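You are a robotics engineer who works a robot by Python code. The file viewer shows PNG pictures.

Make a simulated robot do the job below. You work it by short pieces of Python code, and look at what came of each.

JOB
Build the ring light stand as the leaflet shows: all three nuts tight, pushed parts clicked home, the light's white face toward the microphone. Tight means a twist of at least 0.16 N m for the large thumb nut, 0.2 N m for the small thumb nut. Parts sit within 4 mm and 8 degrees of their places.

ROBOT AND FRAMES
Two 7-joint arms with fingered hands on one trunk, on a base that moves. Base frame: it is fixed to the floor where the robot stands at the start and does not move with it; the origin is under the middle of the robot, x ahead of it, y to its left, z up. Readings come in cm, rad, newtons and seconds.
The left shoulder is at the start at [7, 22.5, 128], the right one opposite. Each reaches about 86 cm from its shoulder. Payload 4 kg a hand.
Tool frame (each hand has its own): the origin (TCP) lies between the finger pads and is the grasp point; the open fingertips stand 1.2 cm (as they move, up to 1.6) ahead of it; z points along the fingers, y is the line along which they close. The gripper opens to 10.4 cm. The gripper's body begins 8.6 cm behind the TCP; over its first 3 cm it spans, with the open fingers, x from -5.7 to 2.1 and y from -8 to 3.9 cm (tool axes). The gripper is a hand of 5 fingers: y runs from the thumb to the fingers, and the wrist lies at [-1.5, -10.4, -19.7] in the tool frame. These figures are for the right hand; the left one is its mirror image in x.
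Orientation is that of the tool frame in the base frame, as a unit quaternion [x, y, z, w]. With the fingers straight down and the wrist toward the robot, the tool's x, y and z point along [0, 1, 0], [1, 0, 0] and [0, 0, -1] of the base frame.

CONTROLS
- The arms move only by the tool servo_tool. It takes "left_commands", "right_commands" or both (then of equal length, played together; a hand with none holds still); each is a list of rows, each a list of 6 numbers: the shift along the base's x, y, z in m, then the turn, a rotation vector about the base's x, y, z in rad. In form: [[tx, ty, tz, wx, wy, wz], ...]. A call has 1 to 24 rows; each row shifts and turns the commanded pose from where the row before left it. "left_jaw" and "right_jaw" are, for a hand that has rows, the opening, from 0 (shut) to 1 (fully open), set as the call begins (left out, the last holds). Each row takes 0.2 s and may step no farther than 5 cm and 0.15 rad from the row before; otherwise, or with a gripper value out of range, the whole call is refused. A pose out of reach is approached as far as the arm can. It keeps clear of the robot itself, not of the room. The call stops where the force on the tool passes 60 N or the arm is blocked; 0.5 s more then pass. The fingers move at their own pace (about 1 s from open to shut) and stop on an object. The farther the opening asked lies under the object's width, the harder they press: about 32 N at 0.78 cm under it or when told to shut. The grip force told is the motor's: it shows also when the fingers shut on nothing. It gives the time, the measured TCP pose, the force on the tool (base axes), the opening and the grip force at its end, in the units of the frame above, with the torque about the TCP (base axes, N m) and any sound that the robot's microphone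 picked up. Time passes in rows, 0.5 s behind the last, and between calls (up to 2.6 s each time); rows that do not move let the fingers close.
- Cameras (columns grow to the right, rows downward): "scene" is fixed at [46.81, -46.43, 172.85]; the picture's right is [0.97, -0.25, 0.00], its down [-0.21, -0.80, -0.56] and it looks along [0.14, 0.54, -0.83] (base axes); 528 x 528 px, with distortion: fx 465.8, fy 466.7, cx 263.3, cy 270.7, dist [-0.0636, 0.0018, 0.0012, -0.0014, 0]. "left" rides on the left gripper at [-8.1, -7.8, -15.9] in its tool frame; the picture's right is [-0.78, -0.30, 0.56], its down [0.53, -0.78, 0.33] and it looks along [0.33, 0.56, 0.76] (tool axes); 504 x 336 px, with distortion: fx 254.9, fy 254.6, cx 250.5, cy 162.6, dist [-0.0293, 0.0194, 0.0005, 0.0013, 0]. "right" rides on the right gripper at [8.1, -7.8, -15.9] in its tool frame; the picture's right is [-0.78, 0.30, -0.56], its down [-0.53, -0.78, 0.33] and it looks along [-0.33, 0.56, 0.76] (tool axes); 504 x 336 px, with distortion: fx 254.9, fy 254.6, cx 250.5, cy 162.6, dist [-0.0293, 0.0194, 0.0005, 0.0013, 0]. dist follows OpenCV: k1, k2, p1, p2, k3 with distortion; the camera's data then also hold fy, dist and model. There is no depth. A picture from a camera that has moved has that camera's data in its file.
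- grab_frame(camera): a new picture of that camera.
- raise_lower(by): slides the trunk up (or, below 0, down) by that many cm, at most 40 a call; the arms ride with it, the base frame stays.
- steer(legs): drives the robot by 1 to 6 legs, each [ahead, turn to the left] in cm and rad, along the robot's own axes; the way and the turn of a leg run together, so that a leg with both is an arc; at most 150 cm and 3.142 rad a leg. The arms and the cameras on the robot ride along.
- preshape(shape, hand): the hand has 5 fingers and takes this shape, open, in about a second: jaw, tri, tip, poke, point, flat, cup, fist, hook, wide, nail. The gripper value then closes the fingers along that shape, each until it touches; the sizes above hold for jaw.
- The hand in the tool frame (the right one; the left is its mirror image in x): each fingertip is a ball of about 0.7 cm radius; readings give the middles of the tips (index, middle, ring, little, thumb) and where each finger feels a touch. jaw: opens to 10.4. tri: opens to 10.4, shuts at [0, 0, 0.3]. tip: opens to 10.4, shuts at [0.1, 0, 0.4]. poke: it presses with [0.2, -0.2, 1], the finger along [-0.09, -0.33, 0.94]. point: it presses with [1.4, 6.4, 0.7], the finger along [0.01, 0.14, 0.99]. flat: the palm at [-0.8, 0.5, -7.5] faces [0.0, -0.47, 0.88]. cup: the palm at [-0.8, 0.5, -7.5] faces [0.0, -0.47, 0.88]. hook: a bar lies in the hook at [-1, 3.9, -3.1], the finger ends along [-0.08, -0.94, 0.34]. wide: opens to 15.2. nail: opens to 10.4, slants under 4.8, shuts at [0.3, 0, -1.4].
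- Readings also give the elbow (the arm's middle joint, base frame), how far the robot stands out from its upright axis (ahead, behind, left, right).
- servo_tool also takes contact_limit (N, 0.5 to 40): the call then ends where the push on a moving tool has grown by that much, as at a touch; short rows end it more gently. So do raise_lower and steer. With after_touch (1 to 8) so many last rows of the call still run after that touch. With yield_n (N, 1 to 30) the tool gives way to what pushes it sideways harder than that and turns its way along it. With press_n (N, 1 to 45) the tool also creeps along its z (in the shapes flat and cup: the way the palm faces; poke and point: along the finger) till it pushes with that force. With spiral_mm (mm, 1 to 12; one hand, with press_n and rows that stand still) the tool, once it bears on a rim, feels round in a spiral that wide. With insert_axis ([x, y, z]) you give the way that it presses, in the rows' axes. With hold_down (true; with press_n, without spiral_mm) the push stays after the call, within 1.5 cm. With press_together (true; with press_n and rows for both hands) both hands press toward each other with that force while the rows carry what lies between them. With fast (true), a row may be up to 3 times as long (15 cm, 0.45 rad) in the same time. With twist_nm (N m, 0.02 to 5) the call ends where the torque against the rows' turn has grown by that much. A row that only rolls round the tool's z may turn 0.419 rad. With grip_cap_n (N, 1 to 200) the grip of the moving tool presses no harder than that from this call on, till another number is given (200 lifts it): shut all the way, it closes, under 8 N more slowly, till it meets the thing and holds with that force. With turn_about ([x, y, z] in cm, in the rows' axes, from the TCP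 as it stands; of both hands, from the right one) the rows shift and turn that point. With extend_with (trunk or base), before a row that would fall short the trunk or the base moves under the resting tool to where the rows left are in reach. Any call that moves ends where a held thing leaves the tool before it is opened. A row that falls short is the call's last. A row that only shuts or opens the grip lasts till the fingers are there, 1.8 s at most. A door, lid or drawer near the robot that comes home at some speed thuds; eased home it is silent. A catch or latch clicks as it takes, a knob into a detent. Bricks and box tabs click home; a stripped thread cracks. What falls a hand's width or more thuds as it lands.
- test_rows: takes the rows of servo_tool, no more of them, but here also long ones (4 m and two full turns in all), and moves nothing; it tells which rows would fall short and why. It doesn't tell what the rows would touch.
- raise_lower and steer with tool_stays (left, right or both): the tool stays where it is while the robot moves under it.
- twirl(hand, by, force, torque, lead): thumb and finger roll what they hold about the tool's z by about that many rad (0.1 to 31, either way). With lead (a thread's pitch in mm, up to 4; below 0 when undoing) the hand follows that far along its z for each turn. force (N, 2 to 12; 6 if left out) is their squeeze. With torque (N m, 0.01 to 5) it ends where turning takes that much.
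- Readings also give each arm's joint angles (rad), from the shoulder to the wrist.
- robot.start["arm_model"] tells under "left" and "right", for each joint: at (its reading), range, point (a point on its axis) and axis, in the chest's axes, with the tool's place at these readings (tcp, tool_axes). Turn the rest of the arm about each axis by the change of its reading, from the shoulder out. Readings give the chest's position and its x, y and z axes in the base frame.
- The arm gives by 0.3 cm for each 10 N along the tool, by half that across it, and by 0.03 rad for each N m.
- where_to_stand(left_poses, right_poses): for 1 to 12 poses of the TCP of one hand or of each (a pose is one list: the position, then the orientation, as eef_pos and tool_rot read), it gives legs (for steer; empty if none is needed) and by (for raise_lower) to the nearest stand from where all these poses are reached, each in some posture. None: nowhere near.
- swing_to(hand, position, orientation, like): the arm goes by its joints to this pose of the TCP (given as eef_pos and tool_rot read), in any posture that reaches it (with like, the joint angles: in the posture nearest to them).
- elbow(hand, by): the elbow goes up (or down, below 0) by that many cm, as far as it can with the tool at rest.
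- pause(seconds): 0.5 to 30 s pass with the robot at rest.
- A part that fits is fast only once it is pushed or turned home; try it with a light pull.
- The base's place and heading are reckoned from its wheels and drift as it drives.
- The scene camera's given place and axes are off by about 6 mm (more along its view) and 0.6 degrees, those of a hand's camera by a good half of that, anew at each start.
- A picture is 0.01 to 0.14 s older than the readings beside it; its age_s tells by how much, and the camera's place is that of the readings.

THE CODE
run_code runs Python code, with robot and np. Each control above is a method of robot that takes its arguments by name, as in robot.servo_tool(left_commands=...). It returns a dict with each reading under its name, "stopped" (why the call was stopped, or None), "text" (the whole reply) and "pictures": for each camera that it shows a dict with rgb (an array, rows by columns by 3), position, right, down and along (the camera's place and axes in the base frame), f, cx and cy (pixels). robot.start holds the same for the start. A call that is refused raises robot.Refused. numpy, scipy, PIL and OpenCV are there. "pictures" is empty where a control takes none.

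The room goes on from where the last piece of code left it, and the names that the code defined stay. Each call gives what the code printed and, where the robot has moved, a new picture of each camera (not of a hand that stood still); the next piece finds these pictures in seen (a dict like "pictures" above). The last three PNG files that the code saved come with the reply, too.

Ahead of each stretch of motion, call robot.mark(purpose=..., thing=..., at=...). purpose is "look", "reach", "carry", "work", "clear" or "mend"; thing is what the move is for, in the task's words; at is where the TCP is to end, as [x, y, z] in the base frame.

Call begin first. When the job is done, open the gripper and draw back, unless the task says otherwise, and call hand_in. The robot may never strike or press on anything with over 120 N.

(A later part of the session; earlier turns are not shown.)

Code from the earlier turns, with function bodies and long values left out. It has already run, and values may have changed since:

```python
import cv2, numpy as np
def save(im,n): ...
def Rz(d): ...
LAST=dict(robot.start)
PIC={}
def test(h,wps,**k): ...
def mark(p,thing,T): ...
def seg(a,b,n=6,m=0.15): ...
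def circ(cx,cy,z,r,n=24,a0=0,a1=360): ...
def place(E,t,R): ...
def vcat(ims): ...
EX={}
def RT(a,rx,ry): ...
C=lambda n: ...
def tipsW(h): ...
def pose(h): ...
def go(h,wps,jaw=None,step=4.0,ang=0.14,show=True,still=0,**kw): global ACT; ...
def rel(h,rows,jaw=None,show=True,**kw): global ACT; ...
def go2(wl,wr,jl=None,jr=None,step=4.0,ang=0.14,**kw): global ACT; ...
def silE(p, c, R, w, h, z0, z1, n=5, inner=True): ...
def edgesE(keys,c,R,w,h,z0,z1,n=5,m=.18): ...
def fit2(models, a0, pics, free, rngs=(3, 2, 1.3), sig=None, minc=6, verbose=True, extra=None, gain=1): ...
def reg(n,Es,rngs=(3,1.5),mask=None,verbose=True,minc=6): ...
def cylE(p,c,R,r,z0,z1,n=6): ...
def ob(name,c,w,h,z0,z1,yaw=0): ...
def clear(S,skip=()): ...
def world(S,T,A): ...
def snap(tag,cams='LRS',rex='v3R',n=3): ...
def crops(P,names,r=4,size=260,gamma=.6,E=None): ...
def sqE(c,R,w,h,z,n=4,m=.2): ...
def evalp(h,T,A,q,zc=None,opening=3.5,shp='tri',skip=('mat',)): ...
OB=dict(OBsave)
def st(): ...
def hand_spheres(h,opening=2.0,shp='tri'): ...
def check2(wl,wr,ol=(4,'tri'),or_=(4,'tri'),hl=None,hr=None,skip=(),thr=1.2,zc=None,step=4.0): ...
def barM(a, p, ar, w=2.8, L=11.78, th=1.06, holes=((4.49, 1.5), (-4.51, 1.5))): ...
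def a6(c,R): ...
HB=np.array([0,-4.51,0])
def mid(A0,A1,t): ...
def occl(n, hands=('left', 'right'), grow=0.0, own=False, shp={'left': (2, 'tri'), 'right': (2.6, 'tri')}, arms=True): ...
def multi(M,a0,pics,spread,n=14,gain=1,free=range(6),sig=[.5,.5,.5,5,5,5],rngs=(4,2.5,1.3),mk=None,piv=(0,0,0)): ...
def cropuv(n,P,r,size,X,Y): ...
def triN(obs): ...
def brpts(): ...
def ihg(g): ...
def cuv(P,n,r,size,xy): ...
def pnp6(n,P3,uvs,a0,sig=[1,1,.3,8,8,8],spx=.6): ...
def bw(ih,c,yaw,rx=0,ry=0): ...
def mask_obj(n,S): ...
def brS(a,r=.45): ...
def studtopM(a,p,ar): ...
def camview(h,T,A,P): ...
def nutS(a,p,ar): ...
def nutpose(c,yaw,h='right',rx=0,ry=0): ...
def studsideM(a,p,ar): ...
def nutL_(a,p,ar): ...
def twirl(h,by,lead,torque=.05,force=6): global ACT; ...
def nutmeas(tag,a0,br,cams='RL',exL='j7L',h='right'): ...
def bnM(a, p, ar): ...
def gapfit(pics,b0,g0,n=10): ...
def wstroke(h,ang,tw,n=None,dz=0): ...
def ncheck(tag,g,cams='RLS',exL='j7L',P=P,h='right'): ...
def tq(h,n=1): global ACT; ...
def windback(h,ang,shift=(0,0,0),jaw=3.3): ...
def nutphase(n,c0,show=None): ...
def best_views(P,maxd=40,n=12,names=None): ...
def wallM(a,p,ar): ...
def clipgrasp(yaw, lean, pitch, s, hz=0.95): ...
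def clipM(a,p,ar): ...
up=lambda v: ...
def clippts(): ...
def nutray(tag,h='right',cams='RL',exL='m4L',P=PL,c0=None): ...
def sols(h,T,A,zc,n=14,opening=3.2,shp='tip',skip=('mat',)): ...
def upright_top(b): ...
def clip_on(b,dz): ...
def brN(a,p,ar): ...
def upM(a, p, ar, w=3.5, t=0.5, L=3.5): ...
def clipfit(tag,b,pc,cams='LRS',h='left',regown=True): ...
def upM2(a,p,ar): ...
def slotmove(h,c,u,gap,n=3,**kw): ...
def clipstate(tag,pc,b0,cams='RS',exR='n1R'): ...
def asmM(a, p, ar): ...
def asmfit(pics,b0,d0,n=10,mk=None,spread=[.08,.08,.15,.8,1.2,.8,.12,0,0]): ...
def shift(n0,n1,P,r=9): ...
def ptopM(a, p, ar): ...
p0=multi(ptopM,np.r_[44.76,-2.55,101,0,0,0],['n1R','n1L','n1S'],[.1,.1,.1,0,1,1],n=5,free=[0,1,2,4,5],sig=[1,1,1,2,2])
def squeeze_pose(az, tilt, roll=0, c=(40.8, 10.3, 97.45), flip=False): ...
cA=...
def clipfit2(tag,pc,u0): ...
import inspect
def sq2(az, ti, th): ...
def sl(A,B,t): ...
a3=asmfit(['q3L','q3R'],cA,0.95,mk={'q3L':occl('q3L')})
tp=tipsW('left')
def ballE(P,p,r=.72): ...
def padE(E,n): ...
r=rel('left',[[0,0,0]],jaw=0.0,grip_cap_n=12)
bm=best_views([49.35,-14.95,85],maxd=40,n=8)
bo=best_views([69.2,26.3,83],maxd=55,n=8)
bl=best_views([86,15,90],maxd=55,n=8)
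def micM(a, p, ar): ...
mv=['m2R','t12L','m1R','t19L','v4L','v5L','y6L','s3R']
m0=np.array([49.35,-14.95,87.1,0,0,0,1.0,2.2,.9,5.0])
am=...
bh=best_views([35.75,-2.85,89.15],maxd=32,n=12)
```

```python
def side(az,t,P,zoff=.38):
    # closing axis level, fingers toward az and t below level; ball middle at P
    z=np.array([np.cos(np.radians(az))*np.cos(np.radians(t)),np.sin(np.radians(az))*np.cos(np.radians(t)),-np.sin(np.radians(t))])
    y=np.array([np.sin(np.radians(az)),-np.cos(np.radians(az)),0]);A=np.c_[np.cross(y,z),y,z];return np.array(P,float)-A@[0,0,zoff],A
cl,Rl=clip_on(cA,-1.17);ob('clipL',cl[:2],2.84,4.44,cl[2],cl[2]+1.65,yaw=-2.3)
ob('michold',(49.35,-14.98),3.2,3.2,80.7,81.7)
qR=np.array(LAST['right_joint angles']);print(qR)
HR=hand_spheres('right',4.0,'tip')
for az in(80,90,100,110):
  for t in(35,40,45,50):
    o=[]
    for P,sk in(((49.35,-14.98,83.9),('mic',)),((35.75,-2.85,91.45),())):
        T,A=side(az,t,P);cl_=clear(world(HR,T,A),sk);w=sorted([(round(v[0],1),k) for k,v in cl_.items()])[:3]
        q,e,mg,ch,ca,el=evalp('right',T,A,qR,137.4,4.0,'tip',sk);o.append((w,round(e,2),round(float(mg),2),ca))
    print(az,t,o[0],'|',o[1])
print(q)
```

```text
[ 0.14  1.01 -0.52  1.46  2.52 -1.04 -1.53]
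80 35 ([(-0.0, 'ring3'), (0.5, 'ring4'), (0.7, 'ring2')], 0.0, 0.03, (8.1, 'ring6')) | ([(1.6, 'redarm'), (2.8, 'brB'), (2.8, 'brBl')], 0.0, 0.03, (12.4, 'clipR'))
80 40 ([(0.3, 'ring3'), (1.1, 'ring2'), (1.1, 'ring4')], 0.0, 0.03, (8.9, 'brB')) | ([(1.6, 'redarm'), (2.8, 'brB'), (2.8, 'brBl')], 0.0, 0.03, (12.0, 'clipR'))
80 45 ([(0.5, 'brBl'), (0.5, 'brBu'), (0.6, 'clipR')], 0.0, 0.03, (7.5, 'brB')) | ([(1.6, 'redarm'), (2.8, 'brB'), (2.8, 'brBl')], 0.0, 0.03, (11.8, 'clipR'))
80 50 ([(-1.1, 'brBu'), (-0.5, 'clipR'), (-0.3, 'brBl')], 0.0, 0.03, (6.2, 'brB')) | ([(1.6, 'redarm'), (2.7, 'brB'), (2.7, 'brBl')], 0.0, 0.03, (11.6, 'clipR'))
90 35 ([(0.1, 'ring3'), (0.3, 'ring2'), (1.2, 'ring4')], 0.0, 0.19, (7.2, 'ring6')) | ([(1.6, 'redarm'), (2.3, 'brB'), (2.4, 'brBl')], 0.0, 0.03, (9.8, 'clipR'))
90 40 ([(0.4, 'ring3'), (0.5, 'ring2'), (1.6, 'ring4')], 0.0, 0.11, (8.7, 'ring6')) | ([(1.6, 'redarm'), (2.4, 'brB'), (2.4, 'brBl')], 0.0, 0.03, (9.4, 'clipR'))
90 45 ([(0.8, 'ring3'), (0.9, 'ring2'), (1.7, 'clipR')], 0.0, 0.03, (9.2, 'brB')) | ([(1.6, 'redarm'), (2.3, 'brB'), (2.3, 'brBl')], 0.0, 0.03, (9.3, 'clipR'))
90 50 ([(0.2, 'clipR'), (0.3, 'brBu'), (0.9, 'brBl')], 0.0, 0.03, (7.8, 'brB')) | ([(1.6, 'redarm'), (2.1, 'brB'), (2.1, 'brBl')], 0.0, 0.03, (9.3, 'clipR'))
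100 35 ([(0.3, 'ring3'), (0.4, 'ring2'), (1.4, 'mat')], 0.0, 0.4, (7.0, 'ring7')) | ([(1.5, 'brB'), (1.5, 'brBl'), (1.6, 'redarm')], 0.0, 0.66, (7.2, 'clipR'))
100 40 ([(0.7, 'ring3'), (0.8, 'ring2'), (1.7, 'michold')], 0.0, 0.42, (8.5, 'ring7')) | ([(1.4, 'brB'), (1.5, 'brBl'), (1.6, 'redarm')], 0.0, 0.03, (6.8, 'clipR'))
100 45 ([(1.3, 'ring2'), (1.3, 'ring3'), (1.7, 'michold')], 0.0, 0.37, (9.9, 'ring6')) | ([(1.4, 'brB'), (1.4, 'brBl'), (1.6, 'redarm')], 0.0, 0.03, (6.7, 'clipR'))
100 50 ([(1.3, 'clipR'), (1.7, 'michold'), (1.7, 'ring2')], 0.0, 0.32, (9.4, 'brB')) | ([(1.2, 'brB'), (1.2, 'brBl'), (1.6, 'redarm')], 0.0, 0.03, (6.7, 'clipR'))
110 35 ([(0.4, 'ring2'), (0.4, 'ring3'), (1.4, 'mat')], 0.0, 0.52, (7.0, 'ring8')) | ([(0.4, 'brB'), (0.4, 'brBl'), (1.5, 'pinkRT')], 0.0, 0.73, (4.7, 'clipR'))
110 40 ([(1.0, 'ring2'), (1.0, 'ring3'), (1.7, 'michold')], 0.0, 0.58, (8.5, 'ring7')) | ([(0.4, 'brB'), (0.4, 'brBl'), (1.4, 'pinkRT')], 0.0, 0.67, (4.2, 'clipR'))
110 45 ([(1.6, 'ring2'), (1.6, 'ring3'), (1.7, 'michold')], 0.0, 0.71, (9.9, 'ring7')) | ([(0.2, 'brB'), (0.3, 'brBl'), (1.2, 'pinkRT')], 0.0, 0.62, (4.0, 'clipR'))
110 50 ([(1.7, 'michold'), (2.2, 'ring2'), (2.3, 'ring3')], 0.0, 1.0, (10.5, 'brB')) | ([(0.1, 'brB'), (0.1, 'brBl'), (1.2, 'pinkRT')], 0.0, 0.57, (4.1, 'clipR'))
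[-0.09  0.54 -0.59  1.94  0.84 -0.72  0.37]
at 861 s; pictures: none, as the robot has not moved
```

```python
print(OB['rimL'],OB['rimR'],OB['mat'])
def thumbpose(az,t,P):
    T,A=squeeze_pose(az,t,0,c=(0,0,0));return np.array(P,float)-A@[0,-5.6,.2],A
HL=hand_spheres('left',9.6,'tip');qL=np.array(LAST['left_joint angles'])
TRp,ARp=side(100,45,(35.75,-2.85,91.45));SRp=world(hand_spheres('right',1.9,'tip'),TRp,ARp)
micS=np.array([[35.75,-2.85,z,.95] for z in np.arange(90,95.2,.7)])
dd=lambda S,U:(np.linalg.norm(S[:,None,:3]-U[None,:,:3],axis=2)-S[:,None,3]-U[None,:,3]).min()
for az in(-75,-65,-55,-45,-35):
  for t in(10,16,22):
    T,A=thumbpose(az,t,(37.2,-2.3,87.2));S=world(HL,T,A);cl_=clear(S,('mic',));w=sorted([(round(v[0],1),k,HL[v[1],:3].round(1).tolist()) for k,v in cl_.items()])[:4]
    q,e,mg,ch,ca,el=evalp('left',T,A,qL,137.4,9.6,'tip',('redarm',))
    cv=camview('left',T,A,np.array([35.75,-2.85,89.5]))
    print(az,t,w,'mic %.1f Rhand %.1f'%(dd(S,micS),dd(S,SRp)),round(e,2),round(float(mg),2),ca,cv[0].round(0),np.round(cv[1]))
```

```text
(array([52.5, 37.3, 81.4]), array([20.  ,  0.25,  0.6 ]), array([[1., 0., 0.],
       [0., 1., 0.],
       [0., 0., 1.]])) (array([ 52.5, -42. ,  81.4]), array([20.  ,  0.25,  0.6 ]), array([[1., 0., 0.],
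       [0., 1., 0.],
       [0., 0., 1.]])) (array([65. , -2. , 70.4]), array([35. , 50. , 10.4]), array([[1., 0., 0.],
       [0., 1., 0.],
       [0., 0., 1.]]))
-75 10 [(-0.8, 'brA', [3.8, 0.3, -10.0]), (-0.8, 'brAl', [3.8, 0.3, -10.0]), (-0.2, 'redarm', [0.0, -5.7, -1.0]), (-0.0, 'brAu', [3.8, 0.3, -10.0])] mic 1.4 Rhand 1.9 0.0 0.47 (0.8, 'mat') [25. 11. 88.] [287. 243.]
-75 16 [(-1.4, 'brA', [3.5, -1.5, -11.2]), (-1.4, 'brAl', [3.5, -1.5, -11.2]), (-0.3, 'redarm', [0.0, -5.7, -1.0]), (-0.1, 'brAu', [3.5, -1.5, -11.2])] mic 1.3 Rhand 0.9 0.0 0.53 (2.9, 'mat') [25. 11. 90.] [286. 243.]
-75 22 [(-1.0, 'brA', [3.2, -3.4, -12.4]), (-0.9, 'brAl', [3.5, -1.5, -11.2]), (-0.4, 'redarm', [0.0, -5.7, -1.0]), (0.0, 'brAu', [3.5, -1.5, -11.2])] mic 0.9 Rhand -0.1 0.0 0.57 (4.4, 'brA') [25. 11. 91.] [284. 244.]
-65 10 [(-0.2, 'redarm', [0.0, -5.7, -1.0]), (0.0, 'brA', [3.8, 0.3, -10.0]), (0.1, 'brAl', [3.8, 0.3, -10.0]), (0.6, 'mat', [1.5, -10.4, -19.7])] mic 1.4 Rhand 1.9 0.0 0.44 (0.8, 'mat') [23.  9. 88.] [285. 243.]
-65 16 [(-0.3, 'redarm', [0.0, -5.7, -1.0]), (0.3, 'brA', [3.5, -1.5, -11.2]), (0.3, 'brAl', [3.8, 0.3, -10.0]), (1.4, 'brAu', [3.8, 0.3, -10.0])] mic 1.1 Rhand 0.9 0.0 0.5 (2.9, 'mat') [23.  9. 90.] [284. 244.]
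-65 22 [(-0.4, 'redarm', [0.0, -5.7, -1.0]), (0.2, 'brA', [3.5, -1.5, -11.2]), (0.2, 'brAl', [3.5, -1.5, -11.2]), (1.5, 'brAu', [3.5, -1.5, -11.2])] mic 0.9 Rhand -0.1 0.0 0.53 (5.1, 'mat') [23.  9. 91.] [283. 245.]
-55 10 [(-0.2, 'redarm', [0.0, -5.7, -1.0]), (1.5, 'brAl', [4.0, 2.2, -8.7]), (1.6, 'mat', [1.5, -10.4, -19.7]), (1.7, 'brA', [3.8, 0.3, -10.0])] mic 1.4 Rhand 1.9 0.0 0.4 (1.8, 'mat') [21.  6. 88.] [283. 244.]
-55 16 [(-0.3, 'redarm', [0.0, -5.7, -1.0]), (1.6, 'brA', [3.8, 0.3, -10.0]), (1.6, 'brAl', [3.8, 0.3, -10.0]), (2.4, 'clipL', [4.6, 2.7, -9.0])] mic 1.0 Rhand 0.9 0.0 0.43 (3.7, 'mat') [21.  6. 90.] [282. 245.]
-55 22 [(-0.4, 'redarm', [0.0, -5.7, -1.0]), (1.7, 'brAl', [3.8, 0.3, -10.0]), (1.8, 'brA', [3.5, -1.5, -11.2]), (2.6, 'clipL', [4.0, 2.2, -8.7])] mic 0.8 Rhand -0.1 0.0 0.45 (5.6, 'mat') [22.  6. 91.] [281. 246.]
-45 10 [(-0.2, 'redarm', [0.0, -5.8, -1.6]), (2.8, 'brAl', [4.0, 2.2, -8.7]), (2.9, 'brA', [4.0, 2.2, -8.7]), (2.9, 'cover', [0.0, -5.5, 0.3])] mic 1.2 Rhand 2.0 0.0 0.32 (3.7, 'mat') [20.  4. 88.] [281. 245.]
-45 16 [(-0.4, 'redarm', [0.0, -5.8, -1.6]), (2.9, 'brAl', [4.0, 2.2, -8.7]), (2.9, 'cover', [0.0, -5.5, 0.3]), (3.0, 'clipL', [4.6, 2.7, -9.0])] mic 0.8 Rhand 1.1 0.0 0.33 (5.3, 'mat') [20.  3. 90.] [280. 246.]
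-45 22 [(-0.6, 'redarm', [0.0, -5.8, -1.6]), (2.7, 'pinkR', [-0.1, 5.4, 0.4]), (2.8, 'cover', [0.0, -5.5, 0.3]), (2.9, 'brAl', [3.8, 0.3, -10.0])] mic 0.7 Rhand 0.3 0.0 0.35 (6.9, 'mat') [20.  3. 91.] [279. 248.]
-35 10 [(-0.4, 'redarm', [-0.1, -5.6, -2.8]), (2.9, 'cover', [0.0, -5.5, 0.3]), (3.2, 'remote', [0.0, -5.5, 0.3]), (3.9, 'pinkR', [-0.1, 5.4, 0.4])] mic 0.9 Rhand 2.1 0.0 0.2 (5.8, 'mat') [19.  0. 88.] [277. 246.]
-35 16 [(-0.4, 'redarm', [-0.1, -5.6, -2.8]), (2.9, 'cover', [0.0, -5.5, 0.3]), (3.0, 'pinkR', [-0.1, 5.4, 0.4]), (3.2, 'remote', [0.0, -5.5, 0.3])] mic 0.6 Rhand 1.3 0.0 0.22 (7.0, 'mat') [19.  0. 90.] [277. 248.]
-35 22 [(-0.6, 'redarm', [0.0, -5.8, -1.6]), (2.2, 'pinkR', [-0.1, 5.4, 0.4]), (2.6, 'spC', [-0.1, 5.4, 0.4]), (2.8, 'cover', [0.0, -5.5, 0.3])] mic 0.5 Rhand 0.9 0.0 0.22 (8.4, 'mat') [20.  0. 91.] [276. 250.]
at 861 s; pictures: none, as the robot has not moved
```

```python
Tsu,Asu=thumbpose(-48,12,(37.2,-2.3,86.4))
TL,AL=pose('left');TR,AR=pose('right')
Tm,Am=side(100,45,(49.35,-14.98,83.9))
Tmp=Tm-Am[:,2]*4.0
wl=[(TL-AL[:,2]*4.2+[-.6,0,0],AL),(np.array([32.5,11,96]),mid(AL,Asu,.6)),(Tsu-Asu[:,2]*5+[0,0,.3],Asu),(Tsu,Asu)]
wr=[(TR+[1,-.5,-1],mid(AR,Am,.15)),(np.array([47.5,-24.5,94.5]),mid(AR,Am,.6)),(Tmp-Am[:,2]*3,Am),(Tmp,Am)]
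check2(wl,wr,(9.5,'tip'),(4.0,'tip'),None,None,thr=2.0)
test('left',wl);test('right',wr+[(Tm,Am)])
print(camview('right',Tmp,Am,np.array([49.35,-14.98,84.5])))
```

```text
n 10 between (np.float64(17.2), 9)
  left err 0.00 q [-0.25 -0.06 -0.19  1.2   2.43 -1.18 -2.62] elbow [  1.  20. 105.]
  right err 0.00 q [ 0.47  0.83 -1.1   1.34  2.23 -0.36 -0.48] elbow [ 19. -46. 117.]
     ('left', 'redarm') (0.1, 8, [0.0, -5.4, 0.3])
     ('left', 'pinkLT') (1.6, 0, [0.0, -5.4, 0.3])
     ('left', 'brA') (1.0, 0, [0.0, -5.4, 0.3])
     ('left', 'brAu') (1.7, 0, [-0.1, 5.3, 0.4])
     ('left', 'brAl') (1.0, 0, [0.0, -5.4, 0.3])
     ('left', 'clipL') (1.2, 0, [-0.1, 5.3, 0.4])
     ('right', 'mic') (1.5, 9, [0.1, 2.6, 0.4])
every row is in reach
left fingertips at the last pose, as now bent (base frame): [[54.7, 9.4, 95.8], [48.8, 13.5, 92.7], [48.9, 15.3, 92.6], [49.0, 16.6, 92.5], [53.1, 10.2, 87.4]]
every row is in reach
right fingertips at the last pose, as now bent (base frame): [[70.7, 4.1, 83.9], [70.3, -1.0, 86.9], [71.0, -2.7, 86.4], [71.5, -3.8, 86.0], [66.3, 1.5, 84.0]]
(array([ 43.2, -24.8, 104. ]), array([218., 216.]), 22.7)
at 864 s; pictures: scene
```

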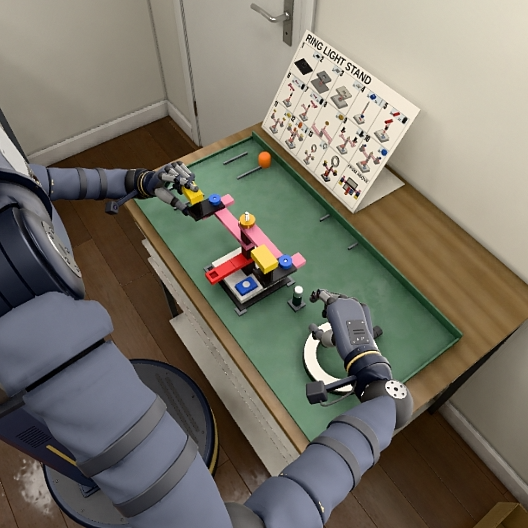

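```python
hz=np.array([np.cos(np.radians(-48)),np.sin(np.radians(-48)),0])
wl=[(TL-AL[:,2]*4.2+[-.6,0,0],AL,2.1),(np.array([32.5,11,96]),mid(AL,Asu,.6)),(Tsu-hz*6+[0,0,.6],Asu),(Tsu-hz*3.6,Asu,2.0)]
check2(wl,wr,(9.5,'tip'),(4.0,'tip'),None,None,thr=1.0)
mark('clear','left yellow clip',wl[0][0])
r=rel('left',[[0,0,0]],jaw=9.7/10.4,show=False);print(r.get('heard'),LAST['left_opening'] if 'left_opening' in LAST else '')
mark('reach','microphone',Tmp)
r=go2(wl,wr,jr=4.0/10.4,step=3.5);print(r.get('heard'))
snap('r0','LR',rex=None,n=6);EX['r0R']=np.zeros(6);EX['r0L']=np.zeros(6)
```

```text
n 10 between (np.float64(20.8), 9)
  left err 0.00 q [-0.32 -0.01 -0.17  1.26  2.45 -1.21 -2.6 ] elbow [ -1.  22. 105.]
  right err 0.00 q [ 0.47  0.83 -1.1   1.34  2.23 -0.36 -0.48] elbow [ 19. -46. 117.]
None 
t 871.4 stopped: None | chest z 137.31
  left [35.28 -0.55 91.59] y [ 0.14 -0.15  0.98] z [ 0.65 -0.73 -0.21] F [-0.19  0.07  0.4 ] M [0.01 0.01 0.03] w 9.2 g 0.1 
    q [-0.32 -0.02 -0.17  1.25  2.45 -1.23 -2.61]
  right [ 49.94 -18.05  86.98] y [0.98 0.18 0.  ] z [-0.12  0.7  -0.71] F [0.57 0.11 0.6 ] M [ 0.   -0.02 -0.01] w 3.97 g 0.0 
    q [ 0.46  0.82 -1.08  1.33  2.21 -0.38 -0.47]
  > left joints allow a turn about the tool's z of: [1.047, -0.698]
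  > right joints allow a turn about the tool's z of: [0.0, -1.047]
None
at 871 s; pictures: scene, right, left
```

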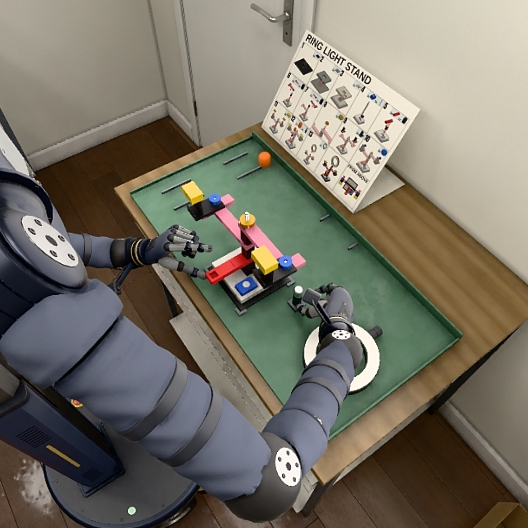

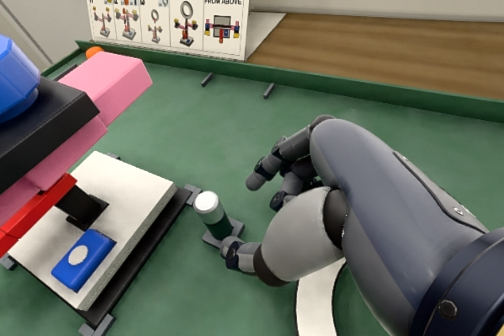

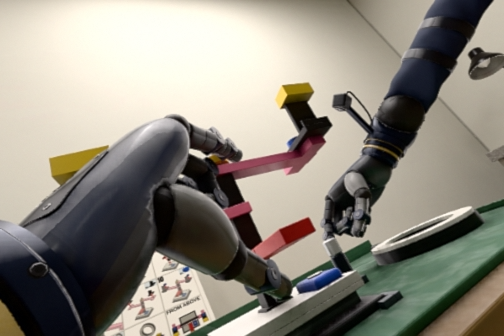

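```python
Z=np.zeros((336,504),np.uint8)
a0=fit2(micM,am,['r0R'],[0,1],rngs=(4,2.5,1.5,1.2),sig=[1,1],gain=.7,extra={'r0R':occl('r0R')})
a1=fit2(micM,am,['r0R'],[0,1,2],rngs=(4,2.5,1.5,1.2),sig=[1,1,.3],gain=.7,extra={'r0R':occl('r0R')})
PIC['r0Rr']=PIC['r0R'];EX['r0Rr']=np.zeros(6);reg('r0Rr',st(),rngs=(3,1.5,1.2),mask=occl('r0R'))
a2=fit2(micM,am,['r0Rr'],[0,1],rngs=(4,2.5,1.5,1.2),sig=[1,1],gain=.7,extra={'r0Rr':occl('r0R')})
print(Tmp,pose('right')[0]);tp=tipsW('right');print(tp[[0,4]])
save(vcat([crops([49.35,-15.5,85],['r0R','r0L'],r=4.5,size=690,E=lambda p:[micM(a0,p,a0),ballE(tp[0],p),ballE(tp[4],p)]),crops([49.35,-15.5,85],['r0R','r0L'],r=4.5,size=690)]),'a.png')
```

```text
fit [ 49.23 -14.85  87.24   0.     0.     0.     0.9    2.33   0.95   5.  ] n [39] med [0.27]
fit [ 49.17 -14.95  87.42   0.     0.     0.     0.9    2.33   0.95   5.  ] n [39] med [0.25]
Traceback (most recent call last):
  File "code355", line 4, in <module>
    PIC['r0Rr']=PIC['r0R'];EX['r0Rr']=np.zeros(6);reg('r0Rr',st(),rngs=(3,1.5,1.2),mask=occl('r0R'))
                                                  ~~~^^^^^^^^^^^^^^^^^^^^^^^^^^^^^^^^^^^^^^^^^^^^^^^
  File "code67", line 5, in reg
    q,nn,ok=measure(cor(n,ex=ex),E,rg,masks(n) if mask is None else mask,minc)
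                    ~~~^^^^^^^^^
  File "code13", line 48, in cor
    p=dict(PIC[name]);R=Rof(p);c=cal[name[-1]];t=p['position']+R@c[:3];R=R@Rot.from_rotvec(np.radians(c[3:])).as_matrix()
                                 ~~~^^^^^^^^^^
KeyError: 'r'
at 871 s; pictures: none, as the robot has not moved
```

```python
PIC.pop('r0Rr');PIC['r0xR']=PIC['r0R'];EX['r0xR']=np.zeros(6);reg('r0xR',st(),rngs=(3,1.5,1.2),mask=occl('r0R'))
a2=fit2(micM,am,['r0xR'],[0,1],rngs=(4,2.5,1.5,1.2),sig=[1,1],gain=.7,extra={'r0xR':occl('r0R')})
print(Tmp,pose('right')[0]);tp=tipsW('right');print(tp[[0,4]])
save(vcat([crops([49.35,-15.5,85],['r0R','r0L'],r=4.5,size=690,E=lambda p:[micM(a0,p,a0),ballE(tp[0],p),ballE(tp[4],p)]),crops([49.35,-15.5,85],['r0R','r0L'],r=4.5,size=690)]),'a.png')
```

```text
reg r0xR [ 0.04  0.02 -0.07 -0.14 -0.1  -0.08] 60 0.11
fit [ 49.29 -14.93  87.24   0.     0.     0.     0.9    2.33   0.95   5.  ] n [39] med [0.24]
[ 49.89 -18.03  87.  ] [ 49.94 -18.05  86.98]
[[ 52.6  -17.39  86.66]
 [ 47.15 -18.33  86.78]]
at 871 s; pictures: a.png
```

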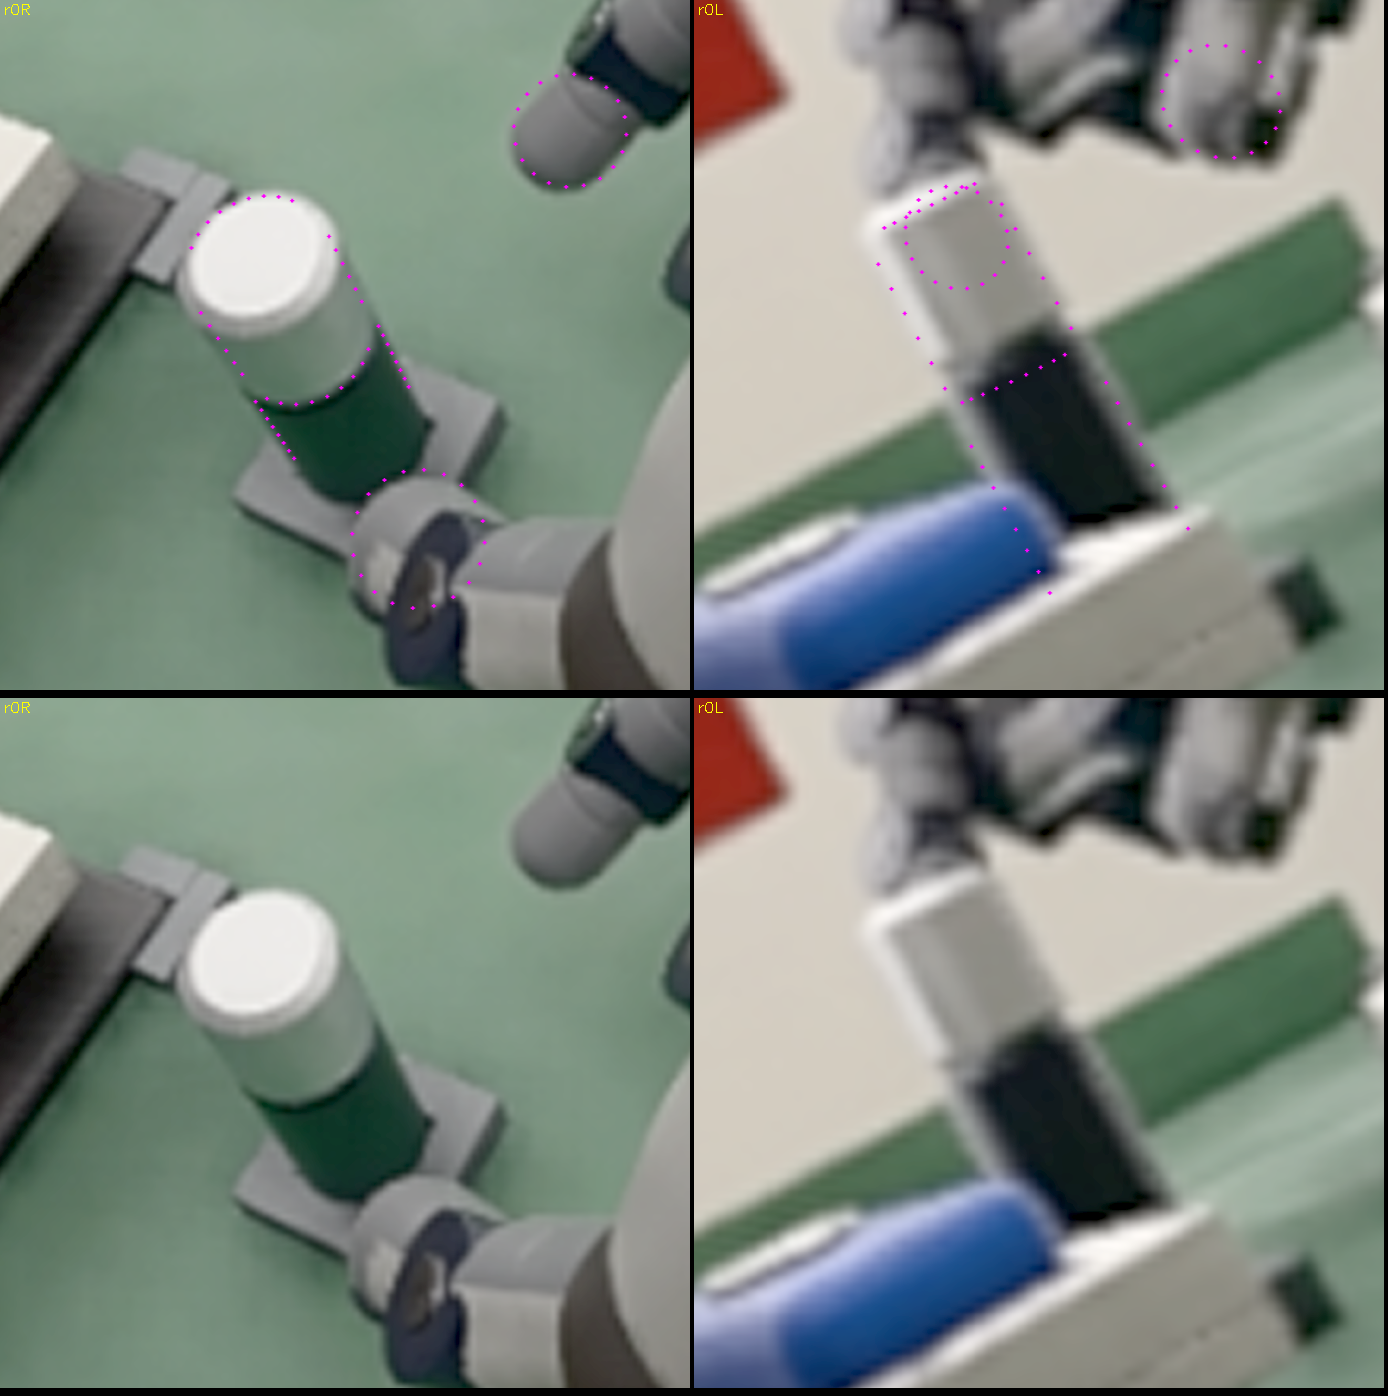

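```python
Tm=np.array([49.25,-14.9,83.9])-Am@[.06,-.08,.35]
mark('reach','microphone',Tm)
r=go('right',[(Tm,Am)],step=1.5,jaw=3.2/10.4,contact_limit=2.5)
snap('r1','LR',rex=None,n=6);EX['r1R']=np.zeros(6);EX['r1L']=np.zeros(6)
a0=fit2(micM,np.r_[49.25,-14.9,am[2:]],['r1R'],[0,1],rngs=(4,2.5,1.5,1.2),sig=[1,1],gain=.7,extra={'r1R':occl('r1R')})
tp=tipsW('right');print(Tm,pose('right')[0],tp[[0,4]],(tp[0]+tp[4])/2)
save(crops([49.35,-15.,85],['r1R','r1L'],r=4.5,size=690,E=lambda p:[micM(a0,p,a0),ballE(tp[0],p),ballE(tp[4],p)]),'a.png')
```

```text
t 873.4 stopped: None | chest z 137.31
  right [ 49.37 -15.21  84.09] y [0.98 0.17 0.  ] z [-0.12  0.7  -0.71] F [ 0.71  0.49 -0.8 ] M [-0.01 -0.02 -0.02] w 3.14 g 0.1 
    q [ 0.43  0.73 -1.07  1.27  2.18 -0.35 -0.51]
  > right joints allow a turn about the tool's z of: [0.0, -1.047]
fit [ 49.27 -14.91  87.24   0.     0.     0.     0.9    2.33   0.95   5.  ] n [42] med [0.21]
[ 49.38 -15.17  84.11] [ 49.37 -15.21  84.09] [[ 51.6  -14.58  83.81]
 [ 47.03 -15.38  83.9 ]] [ 49.31 -14.98  83.86]
at 873 s; pictures: scene, right, a.png
```

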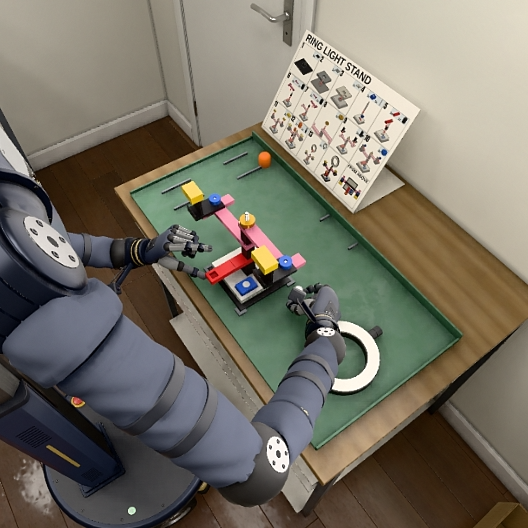

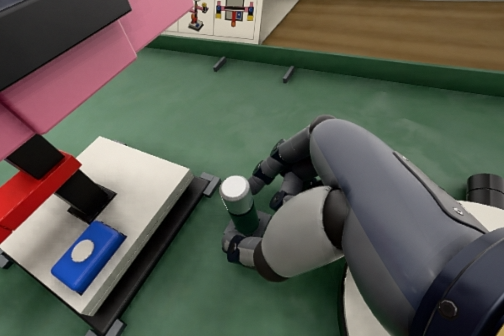

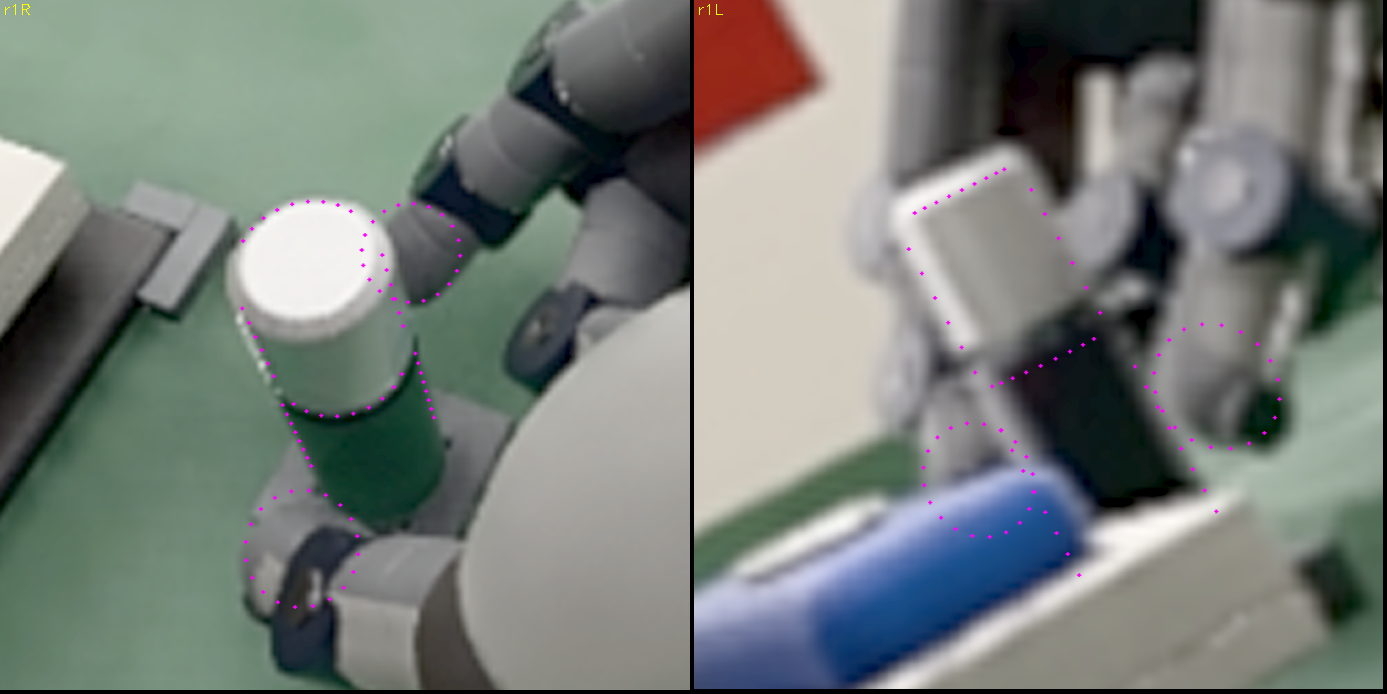

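```python
r=rel('right',[[0,0,0]],jaw=0.0,grip_cap_n=9)
mark('carry','microphone',pose('right')[0]+[0,0,3.2])
r=rel('right',[[0,0,.4],[0,0,.6],[0,0,1.0],[0,0,1.2]],contact_limit=4);print(r.get('heard'))
snap('r2','LR',rex=None,n=6);EX['r2R']=np.zeros(6);EX['r2L']=np.zeros(6)
save(crops([49.35,-15.,86.5],['r2R','r2L'],r=5,size=690),'a.png')
```

```text
t 874.9 stopped: None | chest z 137.31
  right [ 49.37 -15.25  84.08] y [0.98 0.18 0.  ] z [-0.12  0.7  -0.71] F [ 0.15 -0.48  0.7 ] M [-0.05 -0.04  0.03] w 1.68 g 8.9 
    q [ 0.43  0.73 -1.07  1.27  2.18 -0.34 -0.51]
  > left_mean force: [0.17, 0.08, 0.01]
  > right_mean force: [0.16, -0.11, 0.13]
  > right_touch: [[-0.01, 0.99, 0.37], -, -, -, [0.05, -1.04, 0.35]]
  > right joints allow a turn about the tool's z of: [0.0, -1.047]
t 876.8 stopped: None | chest z 137.31
  right [ 49.31 -15.2   87.25] y [0.98 0.18 0.  ] z [-0.12  0.7  -0.71] F [-0.38  0.14  0.1 ] M [ 0.    0.01 -0.02] w 1.71 g 9.2 
    q [ 0.49  0.82 -1.17  1.41  2.12 -0.28 -0.35]
  > right_touch: [[-0.02, 1.08, 0.4], -, -, -, [-0.04, -1.07, 0.3]]
  > right joints allow a turn about the tool's z of: [0.0, -1.222]
None
at 877 s; pictures: scene, right, a.png
```

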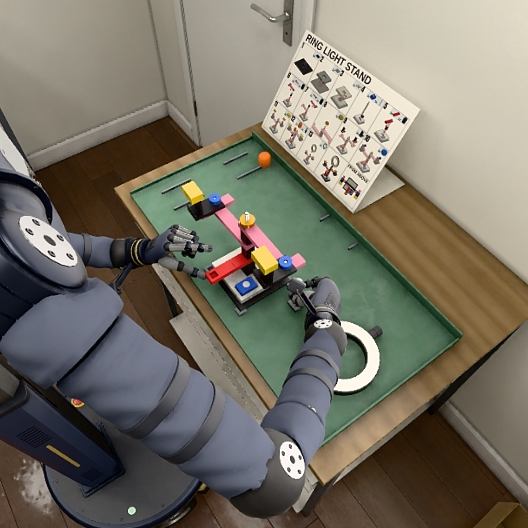

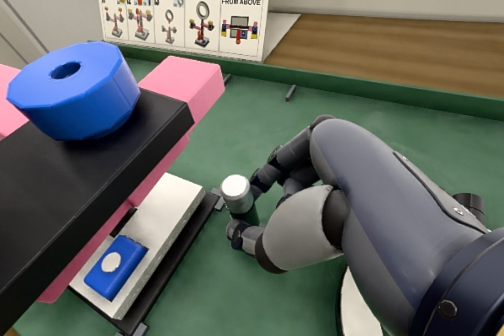

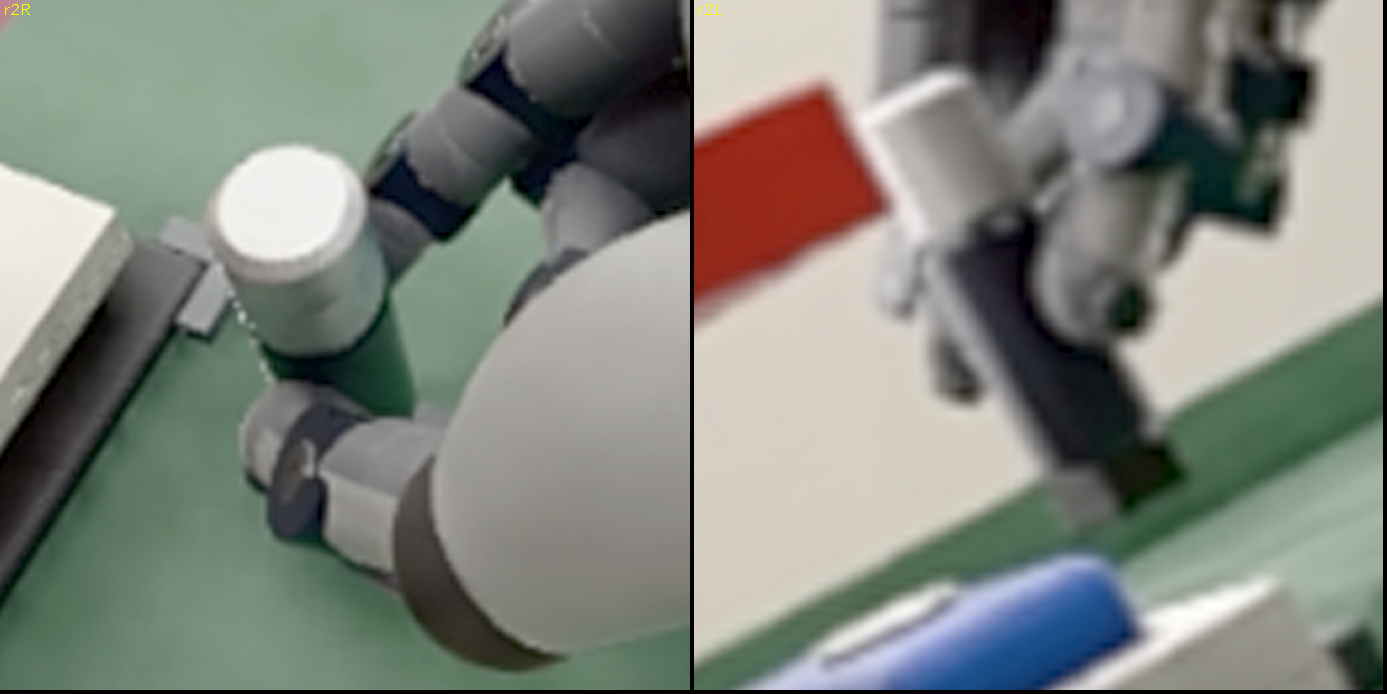

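```python
print(HB)
def holdM(a,p,ar):
    R=Rz(a[3]);return sqE(a[:3],R,a[6],a[6],0,n=6,m=.08)
hv=['m2R','t12L','t19L','v4L','y6L','s3R','r0xR']
def micmask(n):return mask_obj(n,np.array([[49.33,-14.96,z,.98] for z in np.arange(81.9,87,.5)]))|(occl(n) if n=='r0xR' else 0)
ah=fit2(holdM,[49.33,-14.96,81.6,0,0,0,3.0],hv,[0,1,2,3,6],rngs=(4,2.5,1.5,1.2),sig=[1,1,1,10,1],gain=.7,extra={n:micmask(n).astype(np.uint8) for n in hv})
def holeM(a,p,ar):
    # middle of the blind hole on the red arm's top; arm end toward -x
    R=RT(*a[3:6]);return np.vstack([sqE(a[:3],R,a[6],a[6],0,n=5,m=.12),place(np.vstack([seg((-a[7],-a[8],0),(-a[7],a[8],0),6,.1),seg((-a[7],-a[8],0),(3,-a[8],0),8,.05),seg((-a[7],a[8],0),(3,a[8],0),8,.05)]),a[:3],R)])
rv=['d1L','f8R','c6L','j6L']
ahole=fit2(holeM,[35.75,-2.85,89.15,1,0,0,1.5,1.3,1.3],rv,[0,1,2,3,6,7,8],rngs=(4,2.5,1.5,1.2),sig=[1,1,.3,10,1,1,1],gain=.7,extra={n:Z for n in rv})
save(vcat([crops([49.35,-14.95,82],hv[:4],r=3,size=345,E=lambda p:[holdM(ah,p,ah)]),crops([35.75,-2.85,89.15],rv,r=3,size=345,E=lambda p:[holeM(ahole,p,ahole)])]),'a.png')
```

```text
[ 0.   -4.51  0.  ]
fit [ 49.29 -14.99  81.51   0.79   0.     0.     2.97] n [8, 8, 15, 20, 18, 17, 14] med [0.2, 0.18, 0.08, 0.2, 0.21, 0.12, 0.15]
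fit [35.74 -2.88 88.57  2.49  0.    0.    1.58  1.43  1.45] n [42, 42, 42, 40] med [0.28, 0.17, 0.27, 0.34]
at 877 s; pictures: a.png
```

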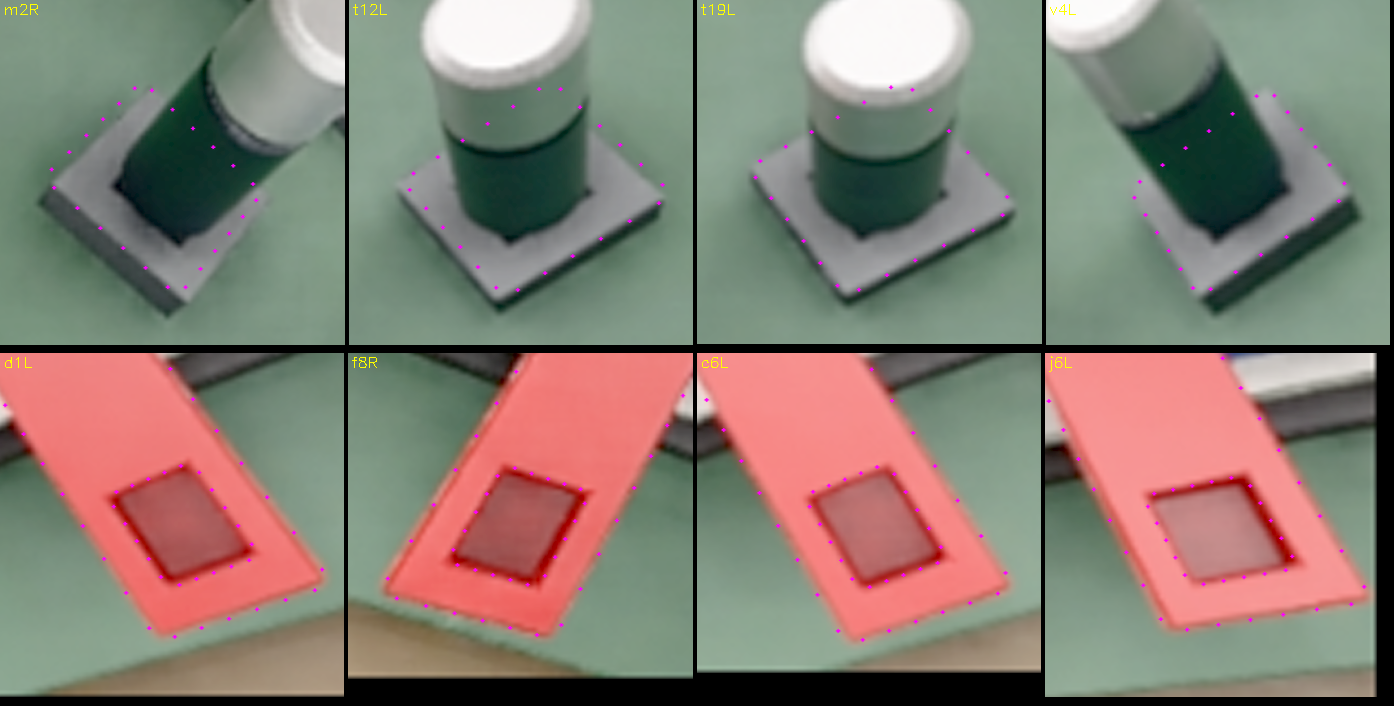

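```python
def armM(a,p,ar):
    # a: middle of the blind hole on the top face, yaw, rx, ry ; arm runs toward +x
    def f(a):
        R=RT(*a[3:6]);Rb=R@Rz(-90);return a6(a[:3]+R@[4.49,0,-1.12],Rb)
    b,br=f(a),f(ar);E=barM(b,p,br,th=1.12,holes=());Er=barM(br,p,br,th=1.12,holes=())
    keep=((Er[:,:3]-ar[:3])@RT(*ar[3:6]))[:,0]<7.2;E=E[keep]
    if (p['position']-ar[:3])[2]>5:E=np.vstack([E,sqE(a[:3],RT(*a[3:6]),1.52,1.52,0,n=5,m=.12)])
    return E
reg('r2L',st(),rngs=(3,1.5,1.2),mask=occl('r2L'))
EX['q5L']=np.zeros(6);reg('q5L',[ptopM(p0,C('q5L'),p0)]+st(),rngs=(3,1.5,1.2),mask=occl('q5L'))
ra=multi(armM,[35.75,-2.85,89.15,2,0,0],['r2L','q5L','q5R'],[.1,.1,.1,1,.5,.5],n=6,sig=[.3,.5,.5,3,1.5,2],mk={n:occl(n) for n in['r2L','q5L','q5R']})
save(crops([37,-2.85,89.],['r2L','q5L','q5R'],r=5,size=460,E=lambda p:[armM(ra,p,ra)]),'a.png')
print(tipsW('left')[[0,4]])
```

```text
reg r2L [-0.06  0.05 -0.09  0.    0.15 -0.03] 84 0.16
reg q5L [-0.12  0.04 -0.14  0.05  0.12 -0.08] 91 0.21
98.3 [35.69 -2.74 89.18  1.05  0.37 -0.11]
98.3 [35.69 -2.74 89.18  1.04  0.37 -0.11]
97.3 [35.69 -2.74 89.18  1.06  0.37 -0.11]
97.3 [35.69 -2.74 89.18  1.04  0.39 -0.11]
[[36.24 -1.57 96.9 ]
 [34.77  0.11 85.99]]
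at 877 s; pictures: a.png
```

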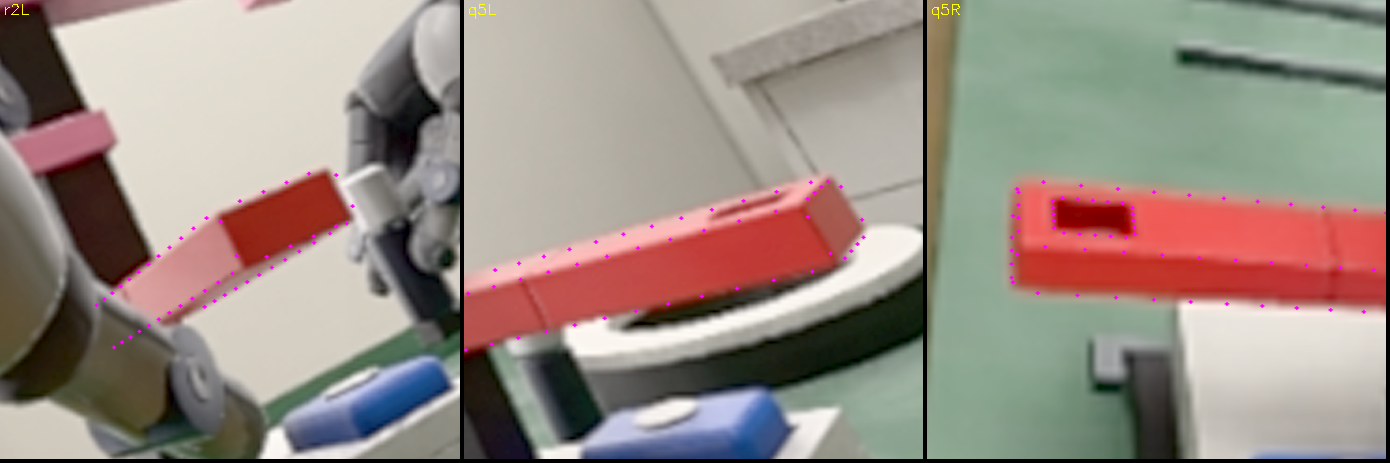

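```python
MD=dict(L=6.48,stub=.78,w=1.40,r=.92,hl=2.33)
def micF(a,p,ar):
    # origin: middle of the stub's bottom face
    R=RT(*a[3:6]);Rr=RT(*ar[3:6]);c=a[:3];L=MD['L'];v=Rr.T@(p['position']-ar[:3]);az=np.degrees(np.arctan2(v[1],v[0]))
    def cyl(r,z0,z1,n):
        d=np.hypot(v[0],v[1]);da=np.arccos(min(1,r/d));a0=np.radians(az)
        return place(np.vstack([seg((r*np.cos(t),r*np.sin(t),z0),(r*np.cos(t),r*np.sin(t),z1),n,.1) for t in(a0+da,a0-da)]),c,R)
    E=[cyl(MD['r'],L-MD['hl'],L-.2,6),cyl(MD['r'],MD['stub']+.1,L-MD['hl']-.2,8),place(circ(0,0,L-MD['hl'],MD['r'],9,az-60,az+60),c,R)]
    if v[2]>L+3:E.append(place(circ(0,0,L-.04,MD['r']-.06,9,az+120,az+240),c,R))
    else:
        E.append(place(circ(0,0,L,MD['r']-.15,7,az-50,az+50),c,R))
        k=[kk for kk in silE(p,ar[:3],Rr,MD['w'],MD['w'],0,MD['stub'],inner=True) if kk[0]==2 or kk[2]<1]
        E+= [edgesE([kk],c,R,MD['w'],MD['w'],0,MD['stub'],n=5,m=.15) for kk in k]
    return np.vstack(E)
def fingmask(n,h):
    T,A=pose(h);S=world(hand_spheres(h,1.8,'tip'),T,A);S=S[np.linalg.norm(S[:,:3]-T,axis=1)<12]
    cam=C(n)['position'];S=S[np.linalg.norm(S[:,:3]-cam,axis=1)<np.linalg.norm(T-cam)+.3];return mask_obj(n,S)
PIC['r2xR']=PIC['r2R'];EX['r2xR']=np.zeros(6);reg('r2xR',st(),rngs=(3,1.5,1.2),mask=occl('r2R'))
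m2=np.r_[49.22,-14.86,80.76+3.17,.8,0,0]
mh=multi(micF,m2,['r2xR','r2L'],[.05,.05,.05,3,1,1],n=8,gain=.7,sig=[.3,.3,.3,3,3,3],mk={'r2xR':fingmask('r2xR','right'),'r2L':fingmask('r2L','right')},piv=(0,0,3.1))
save(crops([49.35,-15.,86.5],['r2xR','r2L'],r=5,size=690,E=lambda p:[micF(mh,p,mh)]),'a.png')
```

```text
reg r2xR [-0.04  0.06 -0.1  -0.03  0.08  0.  ] 35 0.1
54.9 [ 49.21 -14.85  84.     4.41  -0.07  -1.26]
54.8 [ 49.21 -14.85  84.     4.06  -0.08  -1.22]
54.8 [ 49.21 -14.85  84.     3.86  -0.13  -1.25]
54.8 [ 49.22 -14.84  84.     5.94   0.06  -1.3 ]
at 877 s; pictures: a.png
```

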